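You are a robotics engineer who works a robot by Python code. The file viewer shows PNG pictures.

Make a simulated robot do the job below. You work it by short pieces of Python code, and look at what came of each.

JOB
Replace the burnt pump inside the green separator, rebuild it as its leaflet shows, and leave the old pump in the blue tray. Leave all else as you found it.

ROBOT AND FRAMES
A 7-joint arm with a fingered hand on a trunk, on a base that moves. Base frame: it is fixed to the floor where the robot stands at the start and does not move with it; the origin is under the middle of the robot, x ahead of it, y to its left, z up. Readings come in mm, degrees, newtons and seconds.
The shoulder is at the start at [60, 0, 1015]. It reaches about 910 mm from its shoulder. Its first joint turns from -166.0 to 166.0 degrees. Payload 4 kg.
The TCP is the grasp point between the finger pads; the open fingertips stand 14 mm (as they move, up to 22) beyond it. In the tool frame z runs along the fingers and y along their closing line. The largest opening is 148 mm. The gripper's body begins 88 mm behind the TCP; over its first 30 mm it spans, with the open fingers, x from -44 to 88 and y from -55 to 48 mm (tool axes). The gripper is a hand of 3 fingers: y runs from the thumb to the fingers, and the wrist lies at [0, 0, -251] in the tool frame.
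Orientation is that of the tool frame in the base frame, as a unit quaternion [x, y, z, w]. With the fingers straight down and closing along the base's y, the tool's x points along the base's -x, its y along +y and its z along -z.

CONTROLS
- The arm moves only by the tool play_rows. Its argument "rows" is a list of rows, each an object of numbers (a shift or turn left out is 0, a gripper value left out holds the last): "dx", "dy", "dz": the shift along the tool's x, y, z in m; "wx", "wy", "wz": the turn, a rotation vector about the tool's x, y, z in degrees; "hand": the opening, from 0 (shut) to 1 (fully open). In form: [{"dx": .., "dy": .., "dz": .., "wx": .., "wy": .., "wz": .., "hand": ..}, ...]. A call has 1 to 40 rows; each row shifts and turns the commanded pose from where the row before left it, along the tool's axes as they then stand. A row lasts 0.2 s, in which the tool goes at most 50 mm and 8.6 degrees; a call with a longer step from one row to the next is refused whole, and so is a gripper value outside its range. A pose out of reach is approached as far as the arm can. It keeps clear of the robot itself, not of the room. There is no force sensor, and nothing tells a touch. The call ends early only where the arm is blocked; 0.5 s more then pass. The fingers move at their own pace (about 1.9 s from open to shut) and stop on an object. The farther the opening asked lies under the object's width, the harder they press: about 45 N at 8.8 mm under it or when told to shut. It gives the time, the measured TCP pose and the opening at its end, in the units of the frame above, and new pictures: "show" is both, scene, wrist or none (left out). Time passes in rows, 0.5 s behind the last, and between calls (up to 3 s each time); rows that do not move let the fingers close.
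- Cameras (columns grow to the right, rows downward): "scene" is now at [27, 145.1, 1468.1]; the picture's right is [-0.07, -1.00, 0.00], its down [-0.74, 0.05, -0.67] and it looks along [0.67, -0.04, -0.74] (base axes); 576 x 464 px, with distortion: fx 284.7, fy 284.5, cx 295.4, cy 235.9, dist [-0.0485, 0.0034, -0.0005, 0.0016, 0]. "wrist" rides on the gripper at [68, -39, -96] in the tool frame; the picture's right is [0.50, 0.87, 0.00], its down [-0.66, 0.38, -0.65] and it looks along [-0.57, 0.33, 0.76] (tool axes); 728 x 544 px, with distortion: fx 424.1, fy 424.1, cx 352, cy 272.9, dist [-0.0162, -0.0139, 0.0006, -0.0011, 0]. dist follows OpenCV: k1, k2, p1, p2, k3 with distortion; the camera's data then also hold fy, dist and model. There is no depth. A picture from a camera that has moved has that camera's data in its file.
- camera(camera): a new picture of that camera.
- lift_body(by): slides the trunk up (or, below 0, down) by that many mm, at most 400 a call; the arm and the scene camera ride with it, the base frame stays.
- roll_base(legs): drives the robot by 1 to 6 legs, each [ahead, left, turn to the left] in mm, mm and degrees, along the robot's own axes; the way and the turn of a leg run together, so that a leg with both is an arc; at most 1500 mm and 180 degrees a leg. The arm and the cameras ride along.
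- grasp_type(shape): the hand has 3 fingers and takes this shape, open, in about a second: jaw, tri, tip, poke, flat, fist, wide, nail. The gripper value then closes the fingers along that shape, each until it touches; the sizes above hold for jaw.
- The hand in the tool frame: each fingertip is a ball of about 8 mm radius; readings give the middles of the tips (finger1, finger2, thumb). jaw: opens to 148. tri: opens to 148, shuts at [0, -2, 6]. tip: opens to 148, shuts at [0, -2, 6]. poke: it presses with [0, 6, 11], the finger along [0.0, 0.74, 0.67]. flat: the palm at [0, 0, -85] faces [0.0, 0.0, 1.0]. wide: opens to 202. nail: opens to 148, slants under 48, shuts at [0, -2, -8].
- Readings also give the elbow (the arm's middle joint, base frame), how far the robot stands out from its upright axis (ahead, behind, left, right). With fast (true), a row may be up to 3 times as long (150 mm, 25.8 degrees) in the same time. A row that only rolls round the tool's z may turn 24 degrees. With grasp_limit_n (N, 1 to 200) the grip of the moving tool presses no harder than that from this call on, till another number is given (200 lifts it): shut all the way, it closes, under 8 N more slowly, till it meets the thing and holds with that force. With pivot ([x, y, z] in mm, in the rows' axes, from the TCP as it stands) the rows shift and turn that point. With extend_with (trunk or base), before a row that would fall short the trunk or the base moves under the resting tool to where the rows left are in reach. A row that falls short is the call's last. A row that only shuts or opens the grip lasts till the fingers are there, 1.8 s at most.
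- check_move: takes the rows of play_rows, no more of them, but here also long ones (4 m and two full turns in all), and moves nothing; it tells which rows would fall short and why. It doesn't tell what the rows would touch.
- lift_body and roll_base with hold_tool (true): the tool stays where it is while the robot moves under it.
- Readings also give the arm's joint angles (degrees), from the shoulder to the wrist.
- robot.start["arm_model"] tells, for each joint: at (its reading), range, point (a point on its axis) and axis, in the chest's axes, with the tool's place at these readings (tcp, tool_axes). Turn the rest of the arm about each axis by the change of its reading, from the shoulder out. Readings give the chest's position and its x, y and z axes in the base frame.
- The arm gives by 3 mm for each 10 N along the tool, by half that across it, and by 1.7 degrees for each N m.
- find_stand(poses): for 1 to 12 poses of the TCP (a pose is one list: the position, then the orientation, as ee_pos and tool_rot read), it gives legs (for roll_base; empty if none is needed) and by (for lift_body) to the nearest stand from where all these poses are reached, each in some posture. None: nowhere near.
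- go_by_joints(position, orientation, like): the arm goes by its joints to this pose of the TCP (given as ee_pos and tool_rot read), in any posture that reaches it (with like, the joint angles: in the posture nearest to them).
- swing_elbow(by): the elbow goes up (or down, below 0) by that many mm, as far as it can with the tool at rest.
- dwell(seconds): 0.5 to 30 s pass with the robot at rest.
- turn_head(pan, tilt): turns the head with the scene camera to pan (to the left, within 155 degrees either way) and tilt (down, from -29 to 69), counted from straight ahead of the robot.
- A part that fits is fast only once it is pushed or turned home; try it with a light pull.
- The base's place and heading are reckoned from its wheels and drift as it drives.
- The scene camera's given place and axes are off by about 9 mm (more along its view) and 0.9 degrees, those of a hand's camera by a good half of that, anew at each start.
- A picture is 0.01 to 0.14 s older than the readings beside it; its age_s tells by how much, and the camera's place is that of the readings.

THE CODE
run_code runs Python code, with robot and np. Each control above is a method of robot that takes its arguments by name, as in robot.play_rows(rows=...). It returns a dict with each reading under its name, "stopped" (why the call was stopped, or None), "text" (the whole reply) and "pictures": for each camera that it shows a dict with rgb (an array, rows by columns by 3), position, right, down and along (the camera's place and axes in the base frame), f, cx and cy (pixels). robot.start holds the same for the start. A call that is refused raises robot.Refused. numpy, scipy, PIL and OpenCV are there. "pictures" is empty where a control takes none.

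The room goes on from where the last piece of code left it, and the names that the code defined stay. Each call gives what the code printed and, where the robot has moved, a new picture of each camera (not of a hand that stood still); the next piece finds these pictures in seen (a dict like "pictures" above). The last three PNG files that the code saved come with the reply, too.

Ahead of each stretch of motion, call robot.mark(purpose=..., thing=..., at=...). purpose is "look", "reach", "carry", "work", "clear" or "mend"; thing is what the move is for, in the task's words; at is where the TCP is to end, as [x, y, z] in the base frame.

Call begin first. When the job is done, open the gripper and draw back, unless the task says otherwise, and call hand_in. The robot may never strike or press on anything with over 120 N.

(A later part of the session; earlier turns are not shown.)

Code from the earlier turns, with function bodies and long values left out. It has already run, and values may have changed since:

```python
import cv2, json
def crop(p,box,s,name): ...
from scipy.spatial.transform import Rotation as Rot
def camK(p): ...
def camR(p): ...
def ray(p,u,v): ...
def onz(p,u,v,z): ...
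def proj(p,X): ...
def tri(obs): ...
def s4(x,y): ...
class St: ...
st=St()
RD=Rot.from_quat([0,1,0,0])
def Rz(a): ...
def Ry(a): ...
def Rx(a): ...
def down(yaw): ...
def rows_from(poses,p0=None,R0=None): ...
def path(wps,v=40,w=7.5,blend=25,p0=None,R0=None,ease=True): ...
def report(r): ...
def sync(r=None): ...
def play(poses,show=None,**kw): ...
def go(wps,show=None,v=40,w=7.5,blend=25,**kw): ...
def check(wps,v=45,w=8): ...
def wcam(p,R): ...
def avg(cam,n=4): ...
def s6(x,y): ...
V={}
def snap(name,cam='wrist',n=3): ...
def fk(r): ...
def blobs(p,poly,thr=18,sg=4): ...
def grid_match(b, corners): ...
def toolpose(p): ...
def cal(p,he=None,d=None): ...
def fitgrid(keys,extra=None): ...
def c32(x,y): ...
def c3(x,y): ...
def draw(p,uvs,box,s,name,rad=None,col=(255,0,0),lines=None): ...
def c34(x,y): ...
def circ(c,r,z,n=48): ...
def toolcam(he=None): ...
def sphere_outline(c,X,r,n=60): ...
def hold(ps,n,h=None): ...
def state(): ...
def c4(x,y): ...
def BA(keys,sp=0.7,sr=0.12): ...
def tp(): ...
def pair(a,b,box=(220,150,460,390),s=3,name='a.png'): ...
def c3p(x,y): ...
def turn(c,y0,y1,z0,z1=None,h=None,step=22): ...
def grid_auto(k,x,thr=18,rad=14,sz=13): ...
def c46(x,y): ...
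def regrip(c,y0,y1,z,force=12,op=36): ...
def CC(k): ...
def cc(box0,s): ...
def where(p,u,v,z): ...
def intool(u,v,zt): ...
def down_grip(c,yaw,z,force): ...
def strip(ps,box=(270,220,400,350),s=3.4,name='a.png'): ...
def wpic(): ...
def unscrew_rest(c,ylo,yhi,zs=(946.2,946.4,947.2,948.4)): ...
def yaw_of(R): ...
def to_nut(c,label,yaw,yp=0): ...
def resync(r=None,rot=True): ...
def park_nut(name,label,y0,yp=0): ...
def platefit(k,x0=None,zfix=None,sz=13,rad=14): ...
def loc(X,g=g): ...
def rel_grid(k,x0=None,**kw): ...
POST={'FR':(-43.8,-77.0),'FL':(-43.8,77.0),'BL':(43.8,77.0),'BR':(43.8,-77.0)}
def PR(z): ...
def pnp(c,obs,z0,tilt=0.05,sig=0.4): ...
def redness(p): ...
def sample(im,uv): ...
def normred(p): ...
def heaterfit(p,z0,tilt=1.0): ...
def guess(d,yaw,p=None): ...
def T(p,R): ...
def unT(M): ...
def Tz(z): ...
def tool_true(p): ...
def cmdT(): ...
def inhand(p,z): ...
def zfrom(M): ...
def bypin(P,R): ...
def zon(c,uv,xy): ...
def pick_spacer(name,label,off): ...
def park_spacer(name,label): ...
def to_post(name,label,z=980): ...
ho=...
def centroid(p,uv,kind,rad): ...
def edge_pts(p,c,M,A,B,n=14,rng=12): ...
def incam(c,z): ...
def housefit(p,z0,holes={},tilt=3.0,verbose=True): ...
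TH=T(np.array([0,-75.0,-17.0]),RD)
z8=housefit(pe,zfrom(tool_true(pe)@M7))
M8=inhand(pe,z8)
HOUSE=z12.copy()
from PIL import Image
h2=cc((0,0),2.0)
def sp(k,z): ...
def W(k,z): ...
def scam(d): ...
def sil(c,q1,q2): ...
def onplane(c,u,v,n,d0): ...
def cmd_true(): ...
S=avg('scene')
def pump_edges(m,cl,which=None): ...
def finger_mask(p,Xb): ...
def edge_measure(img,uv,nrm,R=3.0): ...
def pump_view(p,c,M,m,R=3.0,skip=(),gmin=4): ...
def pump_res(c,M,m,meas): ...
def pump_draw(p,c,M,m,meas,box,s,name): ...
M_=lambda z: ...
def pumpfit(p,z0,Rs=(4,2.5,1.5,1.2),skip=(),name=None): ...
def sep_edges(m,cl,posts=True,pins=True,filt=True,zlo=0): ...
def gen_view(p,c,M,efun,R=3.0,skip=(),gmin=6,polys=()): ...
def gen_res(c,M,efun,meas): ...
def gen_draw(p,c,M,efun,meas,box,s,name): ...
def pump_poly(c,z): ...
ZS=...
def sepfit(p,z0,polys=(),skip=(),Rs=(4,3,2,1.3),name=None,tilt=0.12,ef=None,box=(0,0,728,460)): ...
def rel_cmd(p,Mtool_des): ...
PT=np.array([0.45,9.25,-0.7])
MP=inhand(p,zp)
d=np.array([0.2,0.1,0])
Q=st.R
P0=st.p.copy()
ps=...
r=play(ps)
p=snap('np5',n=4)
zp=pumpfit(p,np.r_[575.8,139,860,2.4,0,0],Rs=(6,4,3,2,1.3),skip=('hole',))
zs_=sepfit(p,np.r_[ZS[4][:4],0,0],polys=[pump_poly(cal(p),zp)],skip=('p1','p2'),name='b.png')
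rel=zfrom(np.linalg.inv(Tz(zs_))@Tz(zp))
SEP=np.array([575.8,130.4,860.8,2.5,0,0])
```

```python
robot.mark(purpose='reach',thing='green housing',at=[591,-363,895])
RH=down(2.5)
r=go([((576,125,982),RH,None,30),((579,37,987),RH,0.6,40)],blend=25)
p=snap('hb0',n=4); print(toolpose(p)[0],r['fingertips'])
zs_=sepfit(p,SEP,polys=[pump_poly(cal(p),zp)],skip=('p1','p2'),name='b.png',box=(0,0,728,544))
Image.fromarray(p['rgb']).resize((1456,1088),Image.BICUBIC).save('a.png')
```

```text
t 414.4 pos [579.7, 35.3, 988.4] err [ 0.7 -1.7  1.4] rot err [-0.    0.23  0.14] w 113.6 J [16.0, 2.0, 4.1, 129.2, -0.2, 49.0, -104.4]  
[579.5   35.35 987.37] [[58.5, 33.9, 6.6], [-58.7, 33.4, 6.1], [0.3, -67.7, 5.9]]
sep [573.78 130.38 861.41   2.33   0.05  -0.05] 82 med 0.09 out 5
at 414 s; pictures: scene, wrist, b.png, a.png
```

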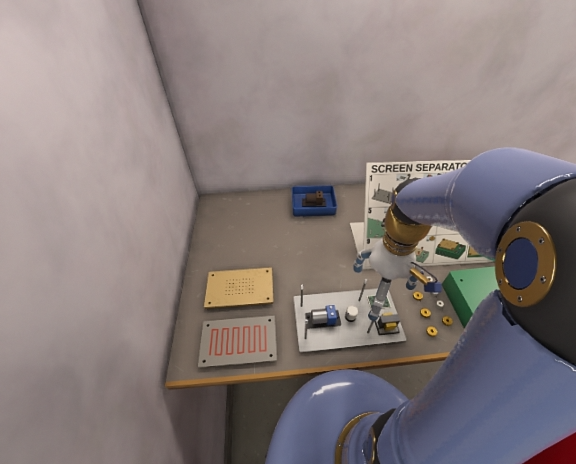

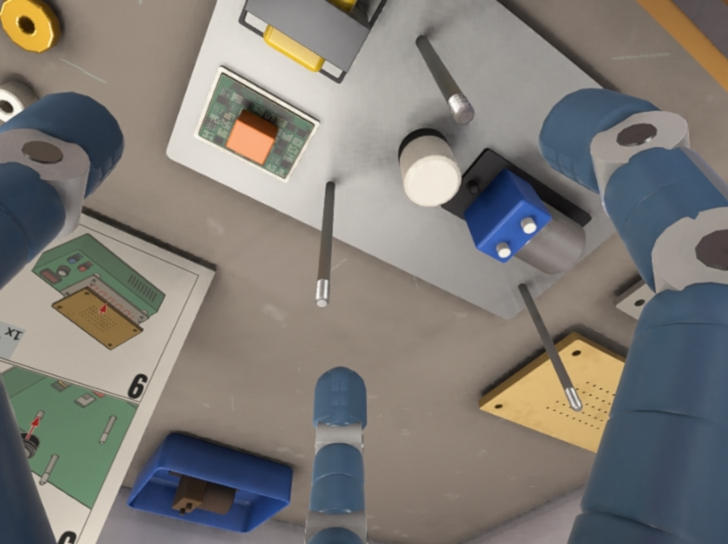

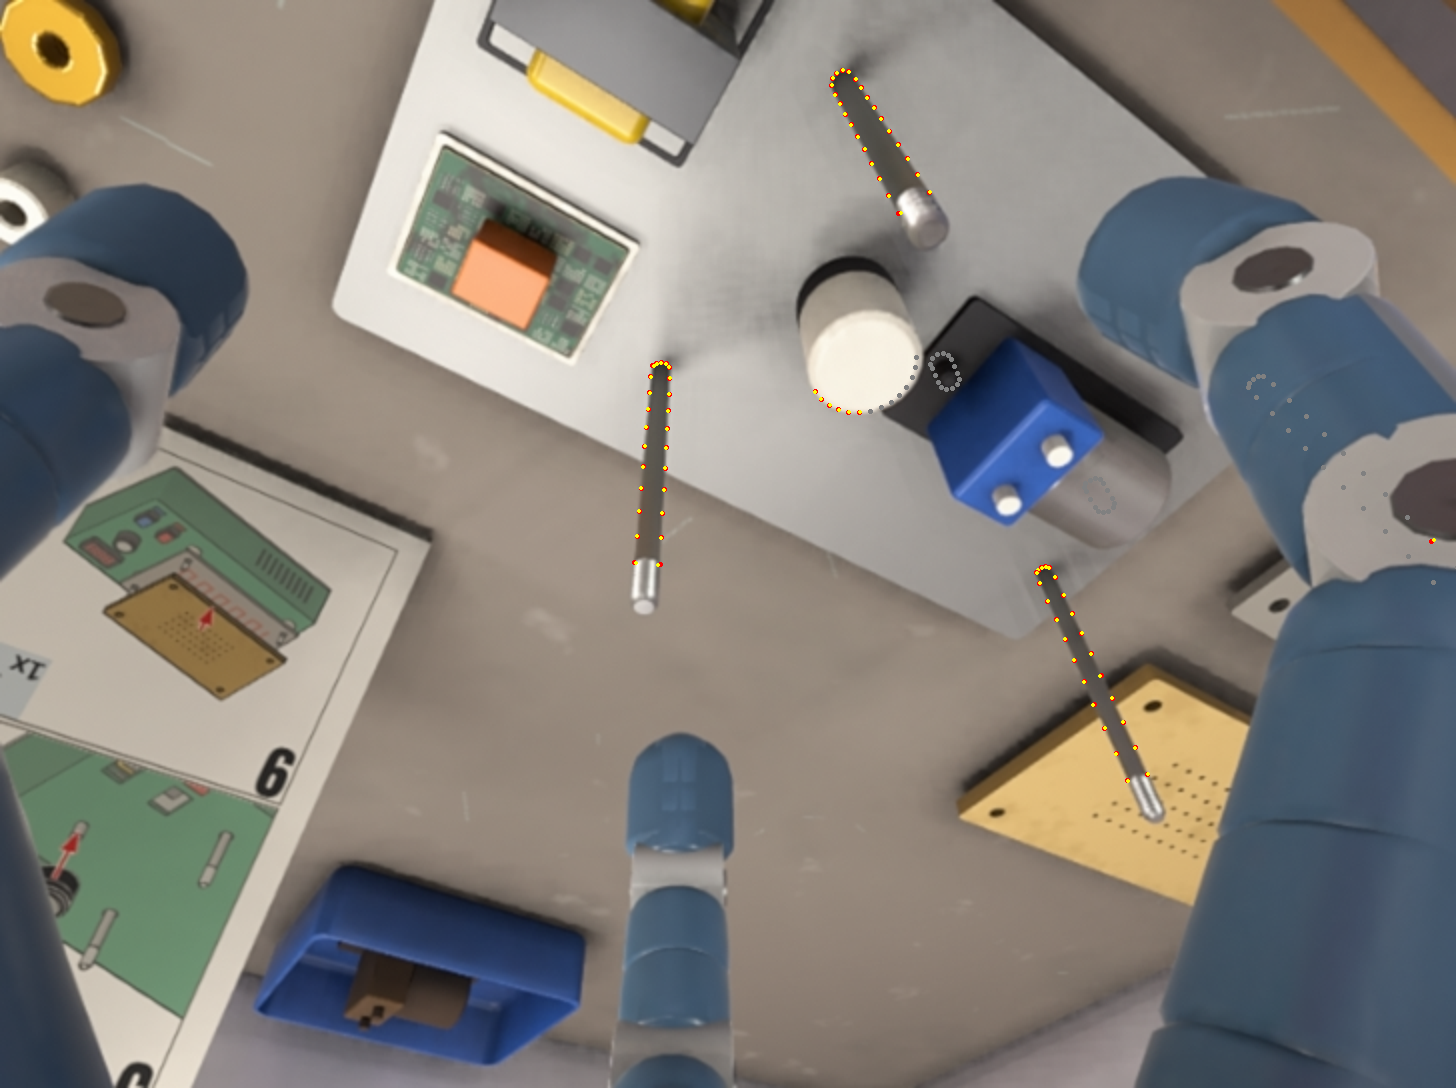

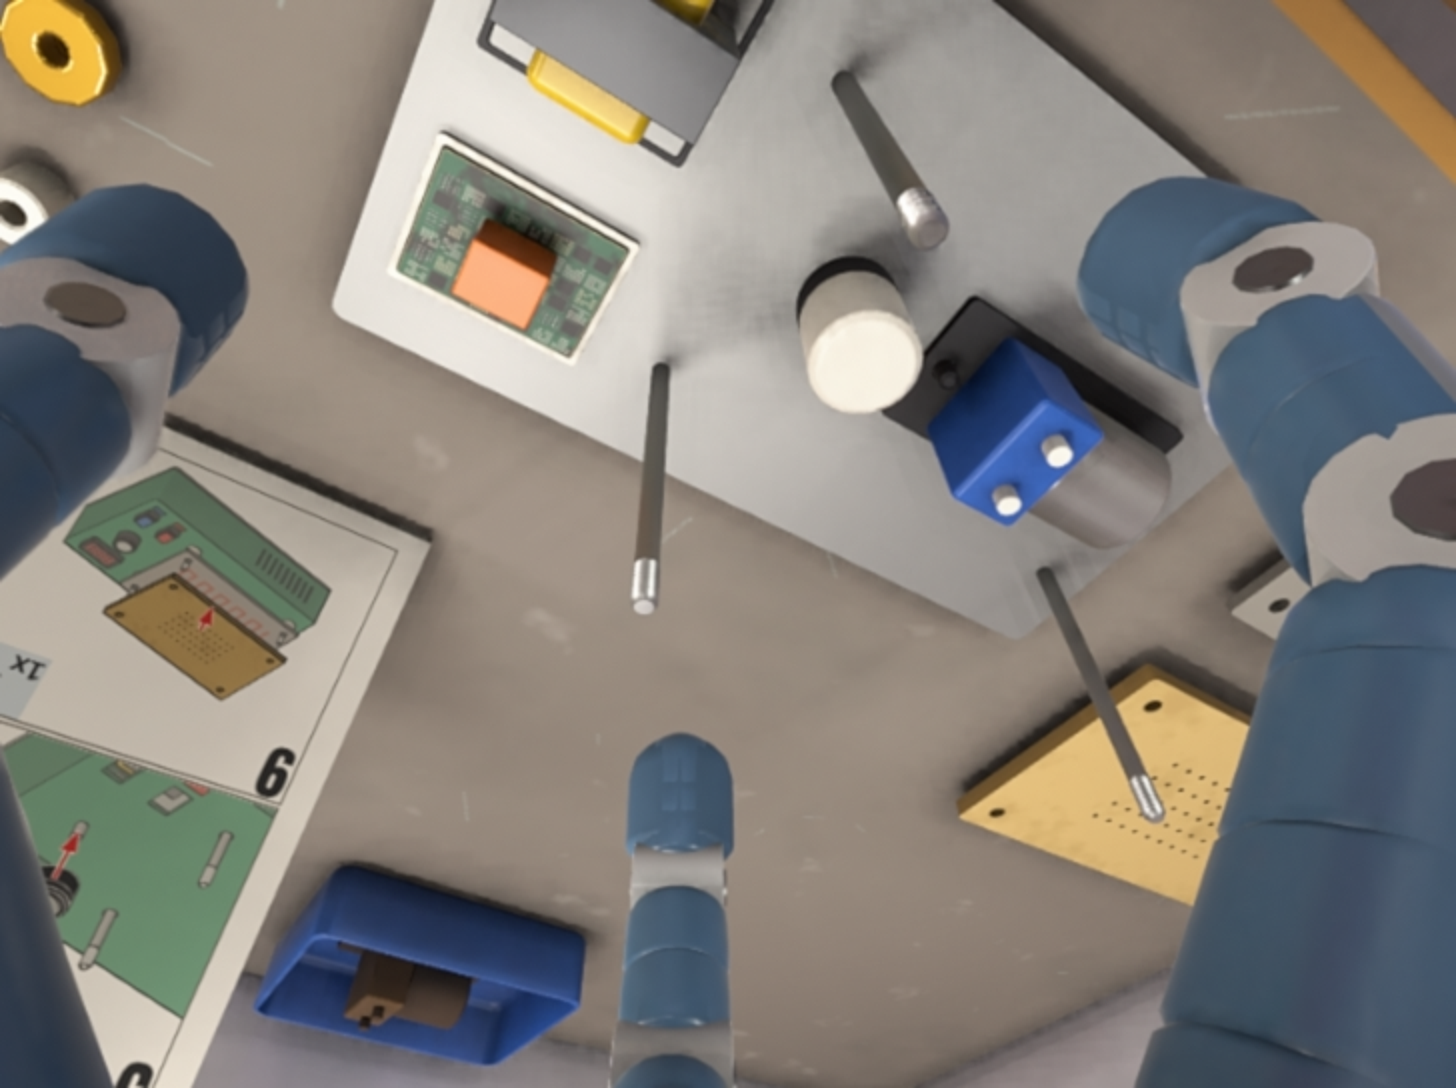

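```python
zhb0=zs_.copy(); SC0=avg('scene',8)
Mg=Tz(np.r_[HOUSE[:4],0,0])@TH; qg,Qg=unT(Mg); print(qg)
check([((587,-200,985),Qg),(qg+[0,0,45],Qg),(qg,Qg)])
r=go([((587,-240,982),Qg,1.0,45),(qg+[0,0,45],Qg,None,32)],blend=50)
p=snap('hb1',n=3); print(toolpose(p)[0],r['fingertips'])
zh=housefit(p,np.r_[HOUSE[:4],0,0],tilt=0.15); inhand(p,zh)
SC1=avg('scene',8); crop(SC1,(280,265,420,365),9,'a.png')
```

```text
[ 591.13 -363.43  895.38]
every row is in reach
fingertips at the last pose, as now bent (base frame): [[531.0, -333.0, 891.0], [649.0, -327.0, 890.0], [596.0, -432.0, 891.0]]
t 417.3 pos [592.7, -362.0, 940.6] err [1.57 1.43 0.22] rot err [-0.01  0.34  0.32] w 201.3 J [49.7, 44.0, -9.1, 73.7, 6.8, 63.0, -152.7]  
[ 594.05 -361.9   940.64] [[95.3, 55.7, -11.1], [-95.5, 54.6, -11.4], [0.6, -108.4, -13.3]]
house [ 590.21 -289.33  913.57    3.02    0.15    0.04] sd [0.05 0.09 0.07 0.07 0.05 0.08] n 4 45 rms 0.4
  in hand [-0.72 72.71 26.98] [ 0.22 -0.31 -0.45]
at 417 s; pictures: scene, wrist, a.png
```

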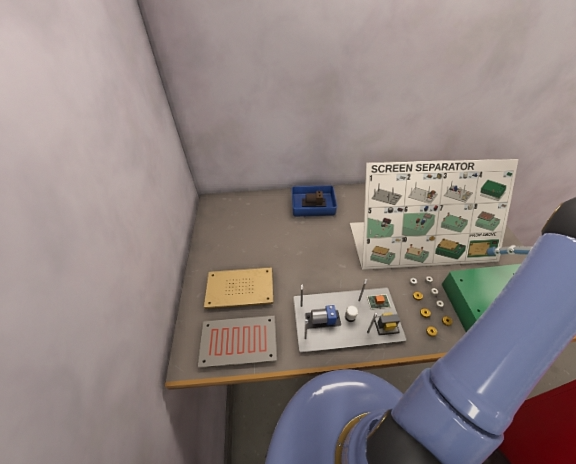

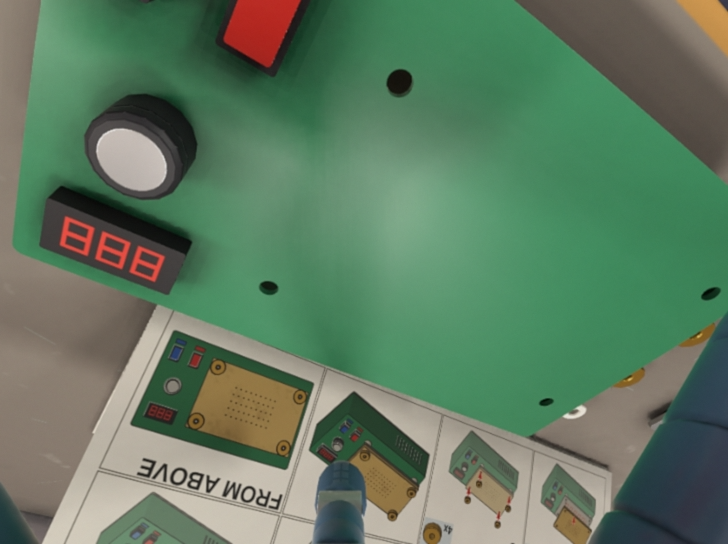

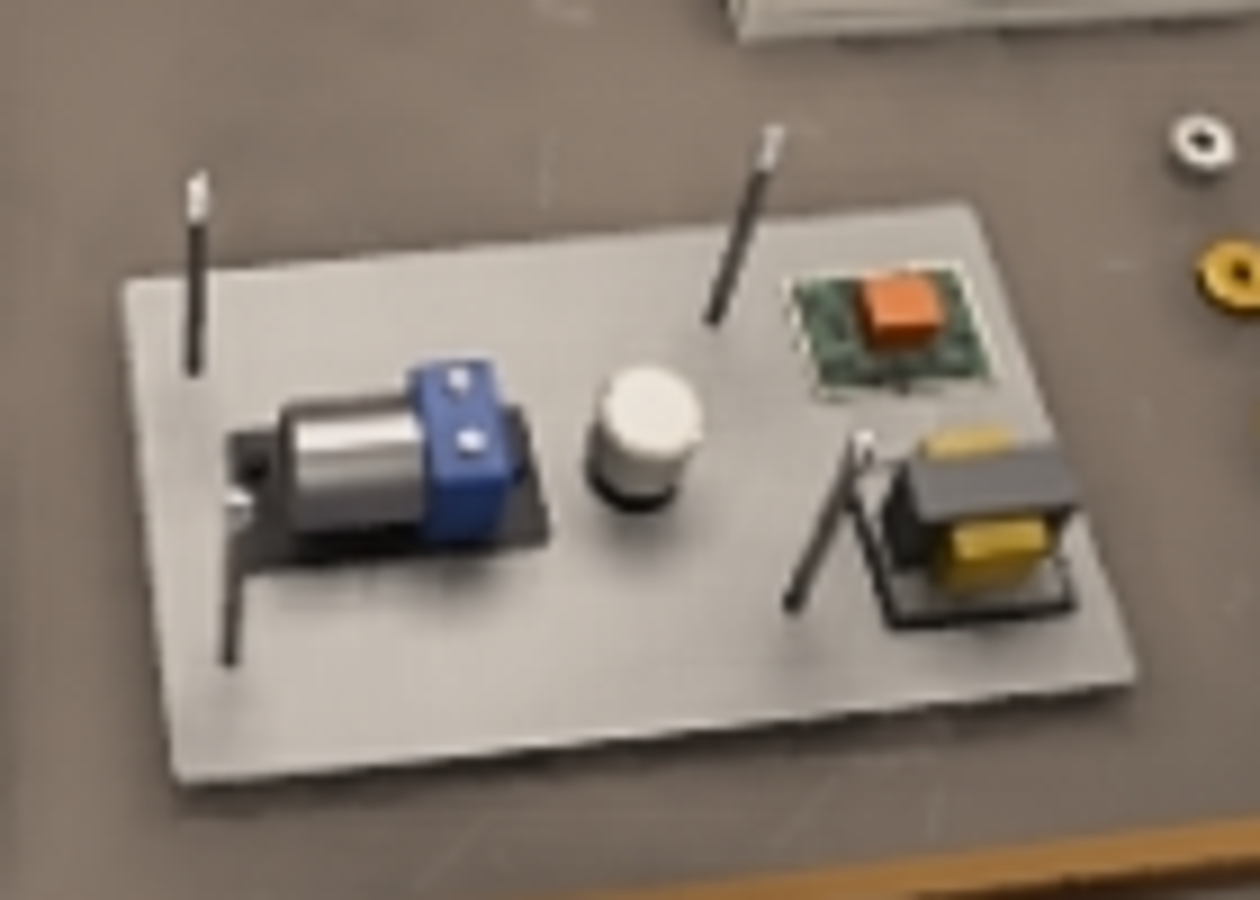

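```python
for k in ['ho%d'%i for i in range(0,13)]:
    print(k,toolpose(V[k])[0],(toolpose(V[k])[1]*RD.inv()).as_rotvec(degrees=True),V[k]['tips'],V[k].get('time_s'))
import linecache
hist=[(k,v) for k,v in linecache.cache.items() if len(v)>2 and any("snap('ho" in l for l in v[2])]
for k,v in hist[-9:]: print('-----',k); print(''.join(v[2])[:1500])
```

```text
ho0 [577.34  52.45 974.34] [-0.23  0.17  1.98] [[95.0, 54.4, -11.3], [-94.2, 55.5, -12.2], [-0.3, -108.8, -14.0]] None
ho1 [576.7   53.59 911.45] [-0.24  0.16  2.47] [[95.0, 54.4, -11.3], [-94.2, 55.5, -12.2], [-0.3, -108.8, -14.0]] None
ho2 [578.24  49.23 914.93] [-0.12 -0.1   2.33] [[78.9, 40.8, 0.0], [-81.5, 41.0, -1.4], [0.4, -89.4, 0.1]] None
ho3 [578.44  49.93 923.74] [0.11 0.04 2.42] [[79.1, 40.3, 1.5], [-80.1, 41.1, -0.5], [0.5, -89.2, 0.1]] None
ho4 [577.15  51.52 919.93] [-0.15  0.06  2.36] [[94.7, 55.2, -11.5], [-96.5, 55.0, -12.1], [-0.2, -109.3, -13.8]] None
ho5 [576.88  55.66 906.96] [-0.21 -0.01  2.47] [[94.9, 54.9, -11.7], [-96.5, 55.0, -12.1], [-0.2, -109.3, -13.8]] None
ho6 [579.59  45.   908.66] [-0.92 -0.08  2.24] [[79.9, 33.5, 0.2], [-80.4, 33.3, 0.4], [-0.2, -83.1, 2.5]] None
ho7 [578.78  37.51 916.62] [-0.62  0.21  2.26] [[80.0, 34.9, -0.1], [-80.4, 33.3, 0.4], [-0.3, -75.8, 4.1]] None
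ho8 [577.58  35.9  937.78] [-0.48  0.16  2.23] [[80.0, 35.9, 0.3], [-78.5, 33.6, -0.3], [0.0, -74.9, 4.5]] None
ho9 [ 579.57   34.43 1027.23] [-1.44 -0.1   2.34] [[79.7, 36.3, -1.4], [-79.3, 34.6, -0.6], [0.0, -74.9, 4.5]] None
ho10 [ 595.07 -383.27  907.74] [-1.12 -0.01  2.4 ] [[79.7, 36.3, -1.4], [-79.3, 34.6, -0.6], [0.0, -74.9, 4.5]] None
ho11 [ 593.31 -383.36  899.59] [-1.08 -0.03  2.51] [[80.1, 36.4, -1.4], [-79.3, 34.6, -0.6], [-0.6, -73.6, 3.6]] None
ho12 [ 593.29 -383.5   900.1 ] [-1.03 -0.01  2.5 ] [[84.2, 37.6, -1.7], [-82.9, 36.9, -0.3], [0.5, -77.5, 4.6]] None
----- code91

gp=st.p+[0.3,0,-1]
r=play([(gp,gR,None),(gp,gR,0.0)],grasp_limit_n=40); print(r['fingertips'])
r=play([(gp+Rz(2.4).apply([0,-y,0]),gR,None) for y in(2,4,5.5,6.5)]); print(r['fingertips']); tp(); pc=snap('ho6'); z6=housefit(pc,z5); M6=inhand(pc,z6)

----- code92

robot.mark(purpose='carry',thing='housing',at=[590,-365,900])
p=st.p.copy()
r=play([(p+Rz(2.4).apply([0,-y,zz]),gR,None) for y,zz in((3,1),(6,3),(8,6),(9,10),(9.5,14))]); print(r['fingertips']); tp(); pd=snap('ho7'); z7=housefit(pd,z6+[0,0,8,0,0,0]); M7=inhand(pd,z7)

----- code93

p=st.p.copy()
r=play([(p+Rz(2.4).apply([0,-y,zz]),gR,None) for y,zz in((0.7,4),(1.4,11),(2,18),(2.5,22))]); print(r['fingertips']); tp(); pe=snap('ho8'); z8=housefit(pe,zfrom(tool_true(pe)@M7)); M8=inhand(pe,z8)

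----- code94

print('table right edge',onz(S2,576,277,851),onz(S2,545,236,851))
p=st.p.copy(); Rl=Rx(-1.0)*gR
check([(p+[0,0,90],Rl),([592,-384,1030],Rl),([592,-384,903],Rl)])
r=play(path([(p+[0,-0.7,14],gR,None,6),(p+[0,-2.5,88],Rl,None,18)],blend=3)); print(r['fingertips']); tp(); pe=snap('ho9'); z9=housefit(pe,zfrom(tool_true(pe)@M8)); M9=inhand(pe,z9)
crop(avg('scene'),(270,220,460,360),6,'a.png')

----- code95

HP=np.array([594,-384.0])
r=go([([HP[0],HP[1],1026],Rl,None,42),([HP[0],HP[1],925],Rl,None,28),([HP[0],HP[1],908],Rl,None,8)],blend=35); print(r['fingertips']); tp(); pe=snap('ho10'); z10=housefit(pe,zfrom(tool_true(pe)@M9)); M10=inhand(pe,z10)

----- code96

r=play([(np.array([HP[0],HP[1],zz]),Rl,None) for zz in(905.5,903,901.5)]); tp(); pe=snap('ho11'); z11=housefit(pe,zfrom(tool_true(pe)@M10)); M11=inhand(pe,z11)
Sb=avg('scene',6); crop(Sb,(270,230,430,350),9,'a.png')

----- code97

r=play([(np.array([HP[0],HP[1],zz]),Rl,None) for zz in(899,896.5)]); tp(); pe=snap('ho11'); z11=housefit(pe,zfrom(tool_true(pe)@M10)); M11=inhand(pe,z11)

----- code98

robot.mark(purpose='clear',thing='housing',at=[594,-384,960])
r=play([(np.array([HP[0],HP[1],899.5]),Rl,1.0)]); pe=snap('ho12'); z12=housefit(pe,z11); inhand(pe,z12); HOUSE=z12.copy()
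RT=Rz(2.3)*Ry(-20)*RD
print(RT.apply([0,0,1]).round(2).tolist())
robot.mark(purpose='reach',thing='burnt pump',at=[575,140,888])
ps=path([([594,-384,975],Rl,None,25),([590,-330,1015],down(2.3),55/202,40),([572,135,1015],RT,None,46),([572,138,985],RT,None,12)],blend=30)
r=play(hold(ps,1)); print(r['fingertips']); tp(); pa=snap('pu0'); crop(pa,(100,0,660,420),2.6,'a.png')

----- code129
for k in ['ho%d'%i for i in range(0,13)]:
    print(k,toolpose(V[k])[0],(toolpose(V[k])[1]*RD.inv()).as_rotvec(degrees=True),V[k]['tips'],V[k].get('time_s'))
import linecache
hist=[(k,v) for k,v in linecache.cache.items() if len(v)>2 and any("snap('ho" in l for l in v[2])]
for k,v in hist[-9:]: print('-----',k); print(''.join(v[2])[:1500])
at 417 s; pictures: none, as the robot has not moved
```

```python
Mg=Tz(np.r_[zh[:4],0,0])@T([0,-75,-16.5],RD); q,Q=rel_cmd(V['hb1'],Mg); print(q,(Q*RD.inv()).as_rotvec(degrees=True))
gR=down(yaw_of(Q)); q=q+np.array([0.7,0.7,0])
r=go([(q+[0,0,22],gR,None,16),(q,gR,None,10)],blend=5)
p=snap('hb2',n=3); zh=housefit(p,zh,tilt=0.15); M=inhand(p,zh)
```

```text
[ 591.24 -365.76  896.81] [ 0.08 -0.34  2.55]
t 418.7 pos [592.1, -365.8, 896.8] err [ 0.16 -0.74 -0.01] rot err [-0.12  0.34  0.2 ] w 201.3 J [50.3, 47.8, -8.5, 74.9, 7.0, 58.0, -152.5]  
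house [ 588.91 -289.54  912.63    2.95    0.11   -0.39] sd [0.06 0.04 0.1  0.05 0.04 0.09] n 5 16 rms 5.18
  in hand [  0.17  76.22 -15.91] [ 0.23 -0.75  0.1 ]
at 419 s; pictures: scene, wrist
```

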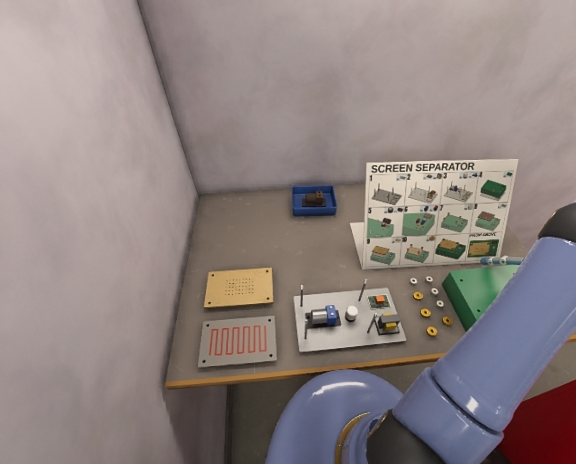

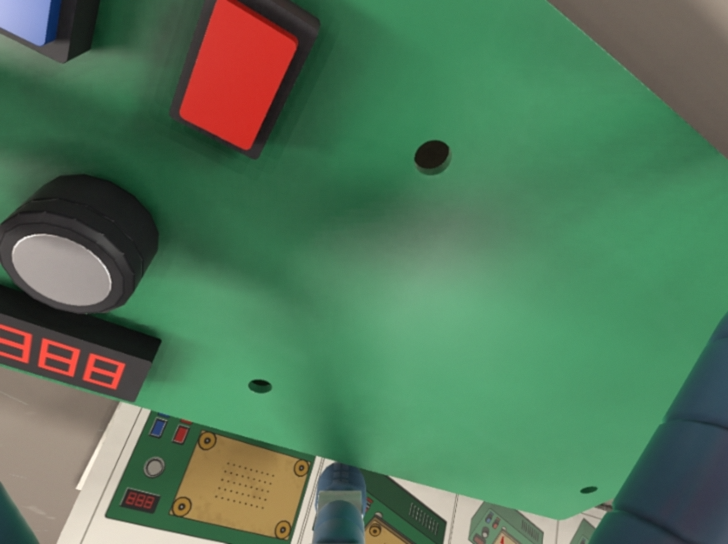

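```python
gp=st.p.copy(); yv=Rz(2.9).apply([0,-1,0])
r=play([(gp,gR,0.0)],grasp_limit_n=40); print(r['fingertips'])
robot.mark(purpose='carry',thing='green housing',at=[578,36,938])
seq=[(1.5,0),(3.5,0),(5.5,0),(7.5,0),(9.5,0),(11,0),(12.5,1),(14,3),(15,6),(16,10),(16.5,15),(17,20)]
r=play([(gp+yv*y+[0,0,z],gR,None) for y,z in seq]); print(r['fingertips'])
p=snap('hb3',n=3); z3=housefit(p,zfrom(tool_true(p)@M8)); M3=inhand(p,z3); inhand(V['ho8'],z8)
```

```text
t 420.4 pos [591.5, -367.6, 900.5] err [-0.44 -2.54  3.69] rot err [-1.03 -0.02  0.31] w 148.6 J [50.1, 47.2, -8.7, 75.3, 6.8, 57.2, -152.4]  
[[79.5, 34.5, -0.3], [-79.6, 35.3, -0.6], [0.7, -76.7, 5.0]]
t 423.3 pos [594.1, -382.4, 917.1] err [ 1.3  -0.36  0.29] rot err [-0.34 -0.01  0.2 ] w 157.0 J [51.6, 48.4, -8.3, 69.6, 6.7, 62.1, -153.0]  
[[79.2, 38.2, -0.7], [-80.0, 38.6, -1.1], [0.1, -76.3, 3.1]]
house [ 587.34 -287.26  929.48    3.51    0.26   -0.19] sd [0.14 0.03 0.31 0.04 0.1  0.09] n 5 15 rms 1.65
  in hand [  1.58  94.49 -12.75] [ 0.54 -0.38  0.74]
  in hand [  1.76  93.83 -15.1 ] [ 1.78 -0.07  0.31]
at 423 s; pictures: scene, wrist
```

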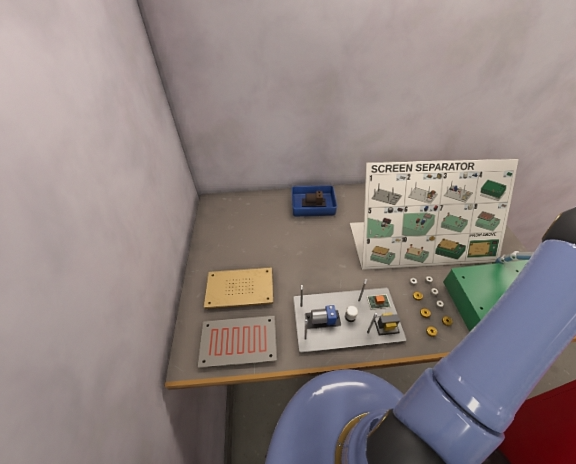

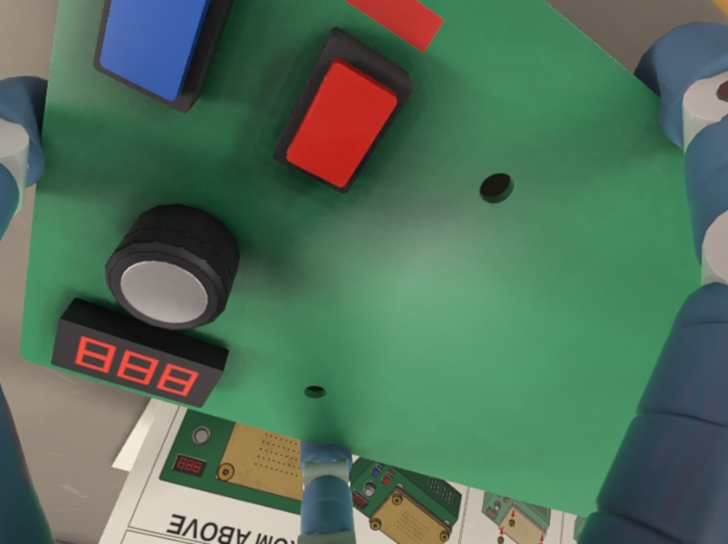

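```python
SEP=np.array([575.0,130.4,861.0,2.42,0,0])
def house_cmd(M,ztop,sepz=SEP):
    return unT(T([sepz[0],sepz[1],ztop],Rz(sepz[3]))@np.linalg.inv(M))
q,Q=house_cmd(M3,1036); print(q,(Q*RD.inv()).as_rotvec(degrees=True))
Q=Rx(0.35)*Q
P0=st.p.copy()
wps=[([P0[0],P0[1],1024],gR,None,24),([q[0],q[1],1024],Q,None,40)]
check(wps)
r=go(wps,blend=30); print(r['fingertips'])
p=snap('hb4',n=4); z4=housefit(p,zfrom(tool_true(p)@M3)); M4=inhand(p,z4)
SC2=avg('scene',8); crop(SC2,(270,235,450,365),7,'a.png')
```

```text
[ 579.28   35.88 1024.14] [-0.55  0.36  1.68]
every row is in reach
fingertips at the last pose, as now bent (base frame): [[498.0, 71.0, 1025.0], [657.0, 77.0, 1025.0], [581.0, -40.0, 1021.0]]
t 427.2 pos [578.3, 35.0, 1023.9] err [-0.98 -0.88 -0.1 ] rot err [-0.26 -0.02 -0.08] w 157.2 J [16.7, -1.8, 4.9, 126.0, -0.3, 56.0, -103.3]  
[[79.2, 38.2, -0.7], [-80.0, 38.6, -1.1], [0.5, -75.4, 5.1]]
house [ 574.62  129.54 1036.      2.43    0.08   -0.23] sd [0.15 0.03 0.21 0.04 0.05 0.1 ] n 5 18 rms 0.86
  in hand [  1.23  94.75 -12.28] [ 0.5  -0.5   0.74]
at 427 s; pictures: scene, wrist, a.png
```

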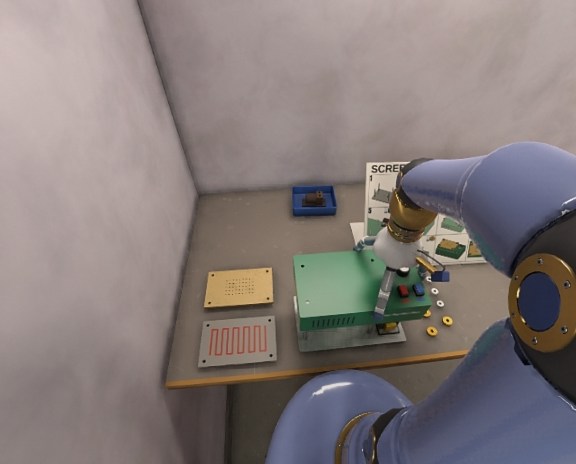

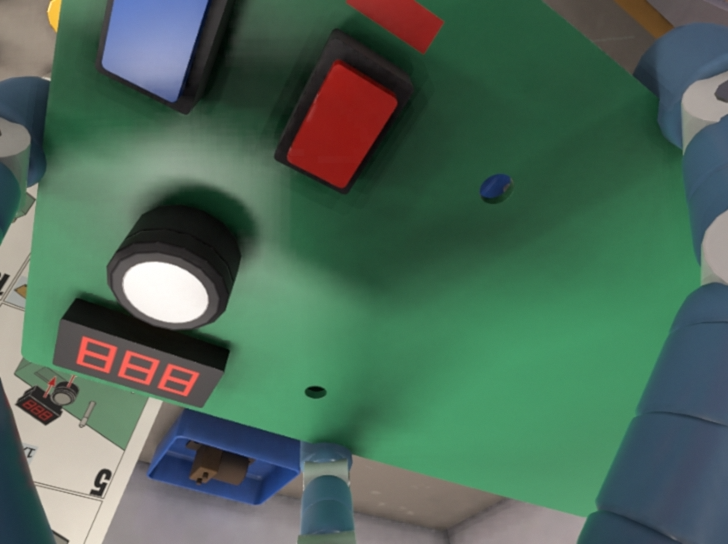

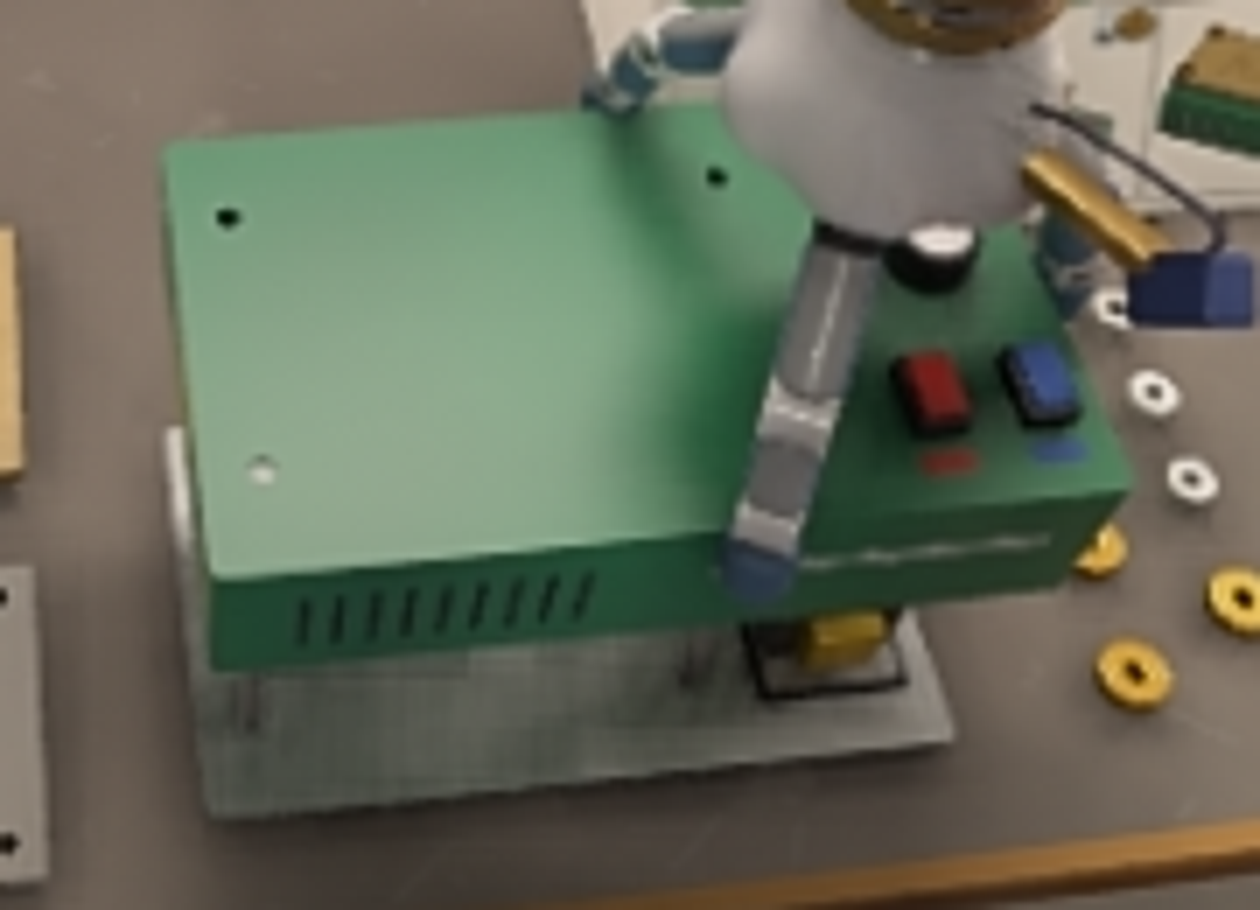

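```python
q,Q=rel_cmd(V['hb4'],T([SEP[0],SEP[1],966.0],Rz(SEP[3]))@np.linalg.inv(M4)); print(q,(Q*RD.inv()).as_rotvec(degrees=True))
q=np.array([579.5,36.0,954.0]); Q=Rot.from_rotvec([-0.25,0.48,1.68],degrees=True)*RD
r=go([(q+[0,0,14],Q,None,20),(q,Q,None,7)],blend=3); print(r['fingertips'])
p=snap('hb5',n=6); z5=housefit(p,zfrom(tool_true(p)@M4)); M5=inhand(p,z5); print(toolpose(p)[0])
SC3=avg('scene',10); crop(SC3,(270,245,450,365),7,'a.png')
a=Image.fromarray(p['rgb']); im=Image.new('RGB',(1400,700)); im.paste(a.crop((466,158,526,218)).resize((700,700),Image.BICUBIC),(0,0)); im.paste(a.crop((285,362,345,422)).resize((700,700),Image.BICUBIC),(700,0)); im.save('b.png')
```

```text
[579.6   36.71 954.14] [-0.29  0.58  1.67]
t 428.7 pos [580.4, 35.8, 954.5] err [ 0.9 -0.2  0.5] rot err [-0.21 -0.14 -0.07] w 157.2 J [16.1, 5.9, 4.7, 132.0, -1.3, 42.4, -102.1]  
[[79.2, 38.2, -0.7], [-80.0, 38.6, -1.1], [0.5, -75.4, 5.1]]
house [575.85 131.68 965.39   2.44   0.1   -0.1 ] sd [0.15 0.03 0.21 0.04 0.06 0.09] n 5 19 rms 0.84
  in hand [  1.3   94.82 -12.23] [ 0.46 -0.44  0.76]
[579.87  36.87 953.75]
at 429 s; pictures: scene, wrist, a.png, b.png
```

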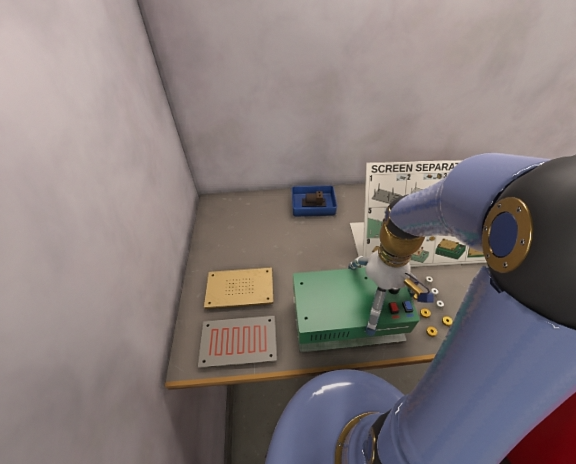

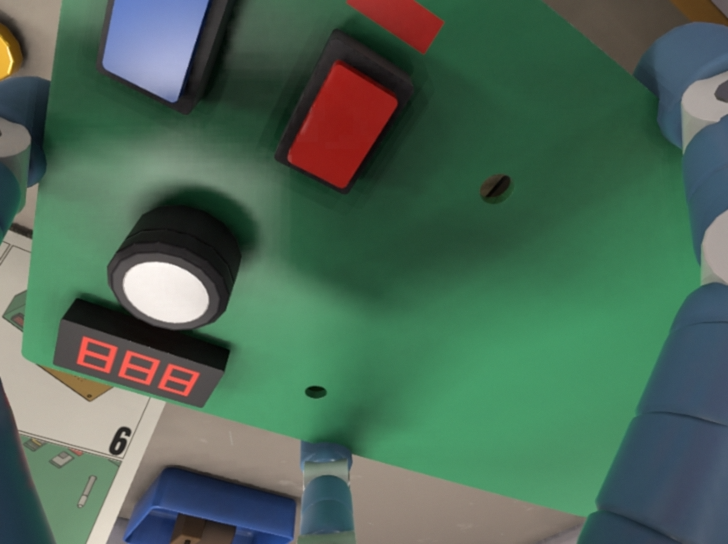

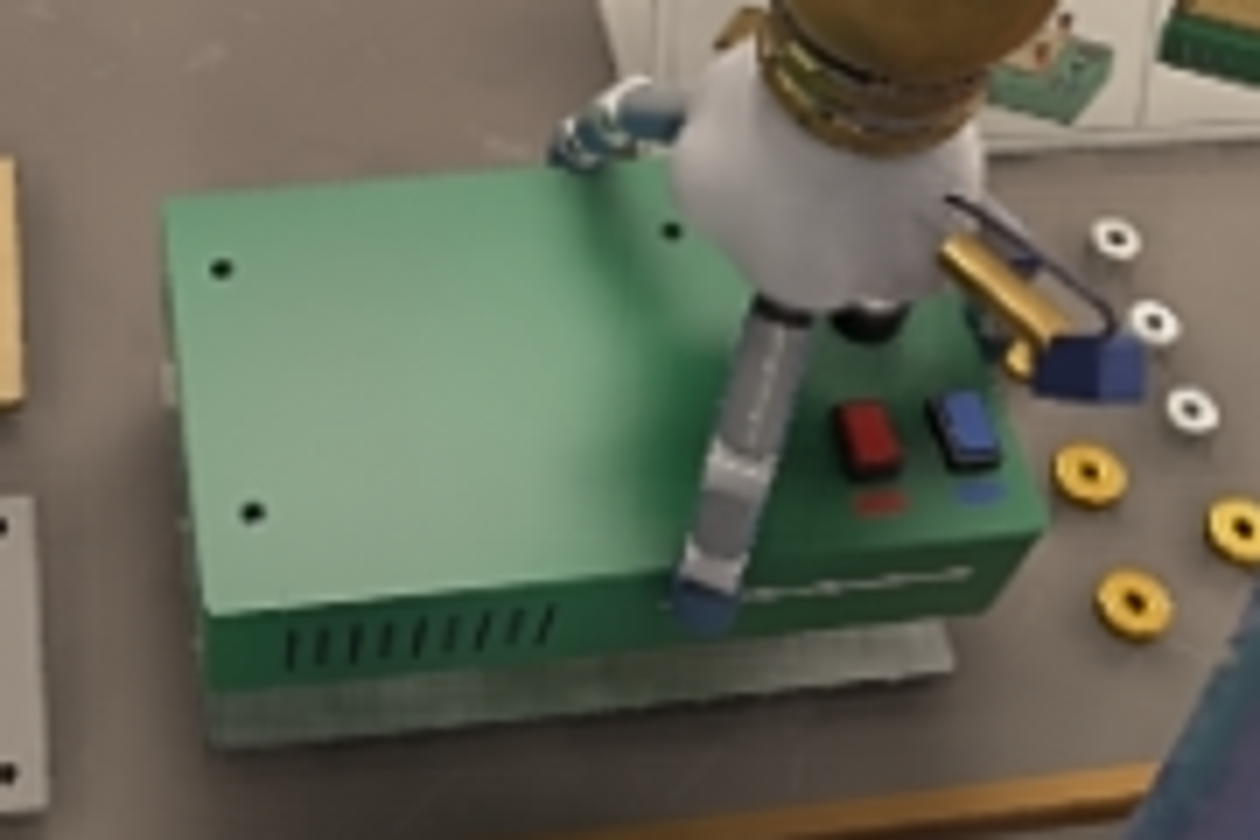

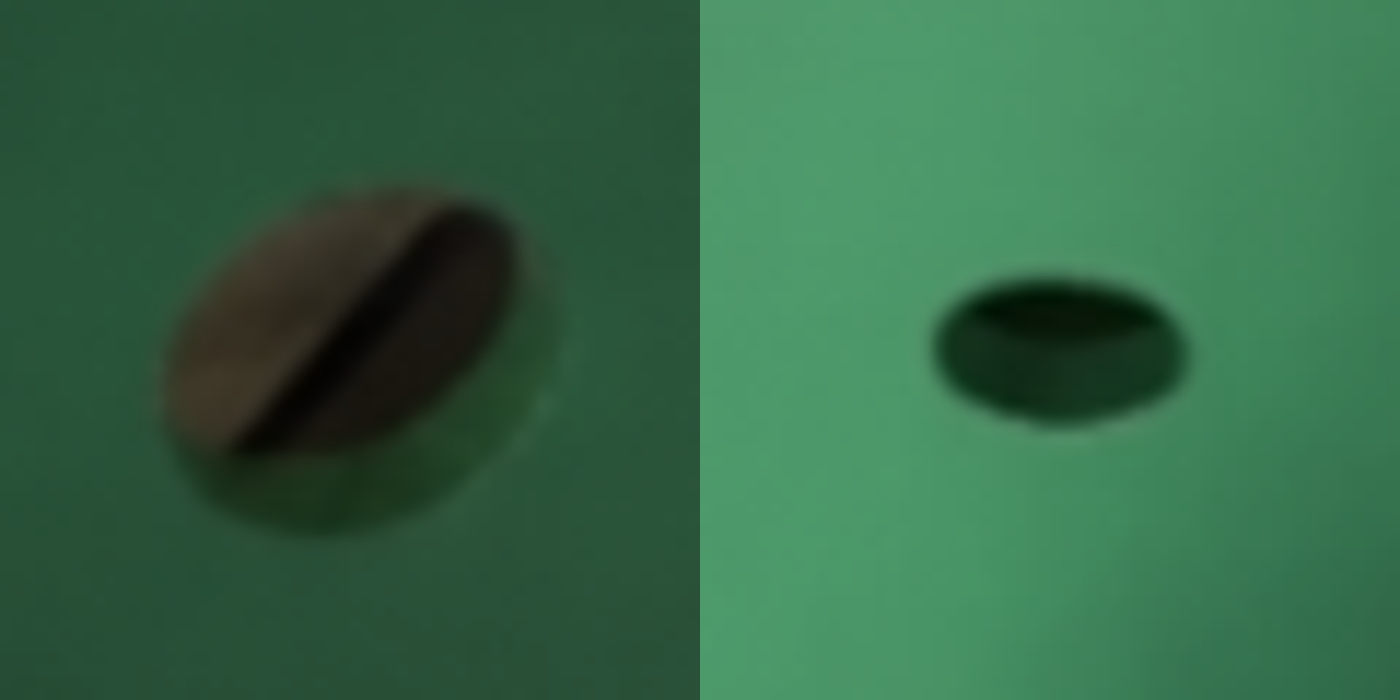

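```python
cb0=cal(V['hb0']); cb5=cal(V['hb5'])
for zt in (958.4,959.5):
    print(zt,'FR tip',onz(cb0,*h2(926,228),zt),'BR',onz(cb0,*h2(644,606),zt),'BL',onz(cb0,*h2(1155,814),zt))
print('from fit',{k:(Tz(zhb0)@np.r_[POST[k],98.4,1])[:3] for k in POST})
hFR=(466+360/11.667-0.5,158+362/11.667-0.5); hBR=(285+361/11.667-0.5,362+350/11.667-0.5)
print('holes',onz(cb5,*hFR,z5[2]),onz(cb5,*hBR,z5[2]),{k:(Tz(z5)@np.r_[POST[k],0,1])[:3] for k in POST})
# scene camera shift between pictures
def shift(A,B,box):
    a=A['rgb'][box[1]:box[3],box[0]:box[2]].astype(np.float32).mean(2); b=B['rgb'][box[1]:box[3],box[0]:box[2]].astype(np.float32).mean(2)
    w=np.eye(2,3,dtype=np.float32); cv2.findTransformECC(a,b,w,cv2.MOTION_TRANSLATION,(3,200,1e-7),None,1); return w[:,2]
for bx in [(195,262,280,312),(192,312,282,372),(285,178,342,222)]: print(shift(SC1,SC3,bx),shift(SC1,SC0,bx))
print(SC1['position'],SC3['position'])
im=Image.new('RGB',(1440,720))
for i,(k,uv) in enumerate({'BL':(301,286),'FL':(306,320),'BR':(365,281),'FR':(375,314)}.items()):
    for j,S_ in enumerate((SC1,SC3)):
        im.paste(Image.fromarray(S_['rgb']).crop((uv[0]-9,uv[1]-9,uv[0]+9,uv[1]+9)).resize((360,360),Image.BICUBIC),(i*360,j*360))
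im.save('a.png')
im=Image.new('RGB',(1400,800)); im.paste(Image.fromarray(V['hb0']['rgb']).crop((0,144,350,544)).resize((700,800),Image.BICUBIC),(0,0)); im.paste(Image.fromarray(V['hb5']['rgb']).crop((0,144,350,544)).resize((700,800),Image.BICUBIC),(700,0)); im.save('b.png')
```

```text
958.4 FR tip [532.95  50.48 958.4 ] BR [620.86  55.25 958.4 ] BL [613.57 207.75 958.4 ]
959.5 FR tip [532.79  50.02 959.5 ] BR [619.91  54.75 959.5 ] BL [612.68 205.88 959.5 ]
from fit {'FR': array([533.06,  51.57, 959.7 ]), 'FL': array([526.81, 205.44, 959.84]), 'BL': array([614.34, 208.99, 959.92]), 'BR': array([620.59,  55.12, 959.77])}
holes [535.53  53.19 965.39] [622.76  56.6  965.39] {'FR': array([535.37,  52.89, 965.17]), 'FL': array([528.81, 206.75, 965.46]), 'BL': array([616.33, 210.48, 965.6 ]), 'BR': array([622.89,  56.62, 965.32])}
[0.05 0.06] [ 0.07 -0.04]
[0.01 0.1 ] [ 0.09 -0.03]
[0.04 0.01] [ 0.05 -0.02]
[ 238.7  245.  1542.6] [ 239.1  245.  1542.6]
at 429 s; pictures: a.png, b.png
```

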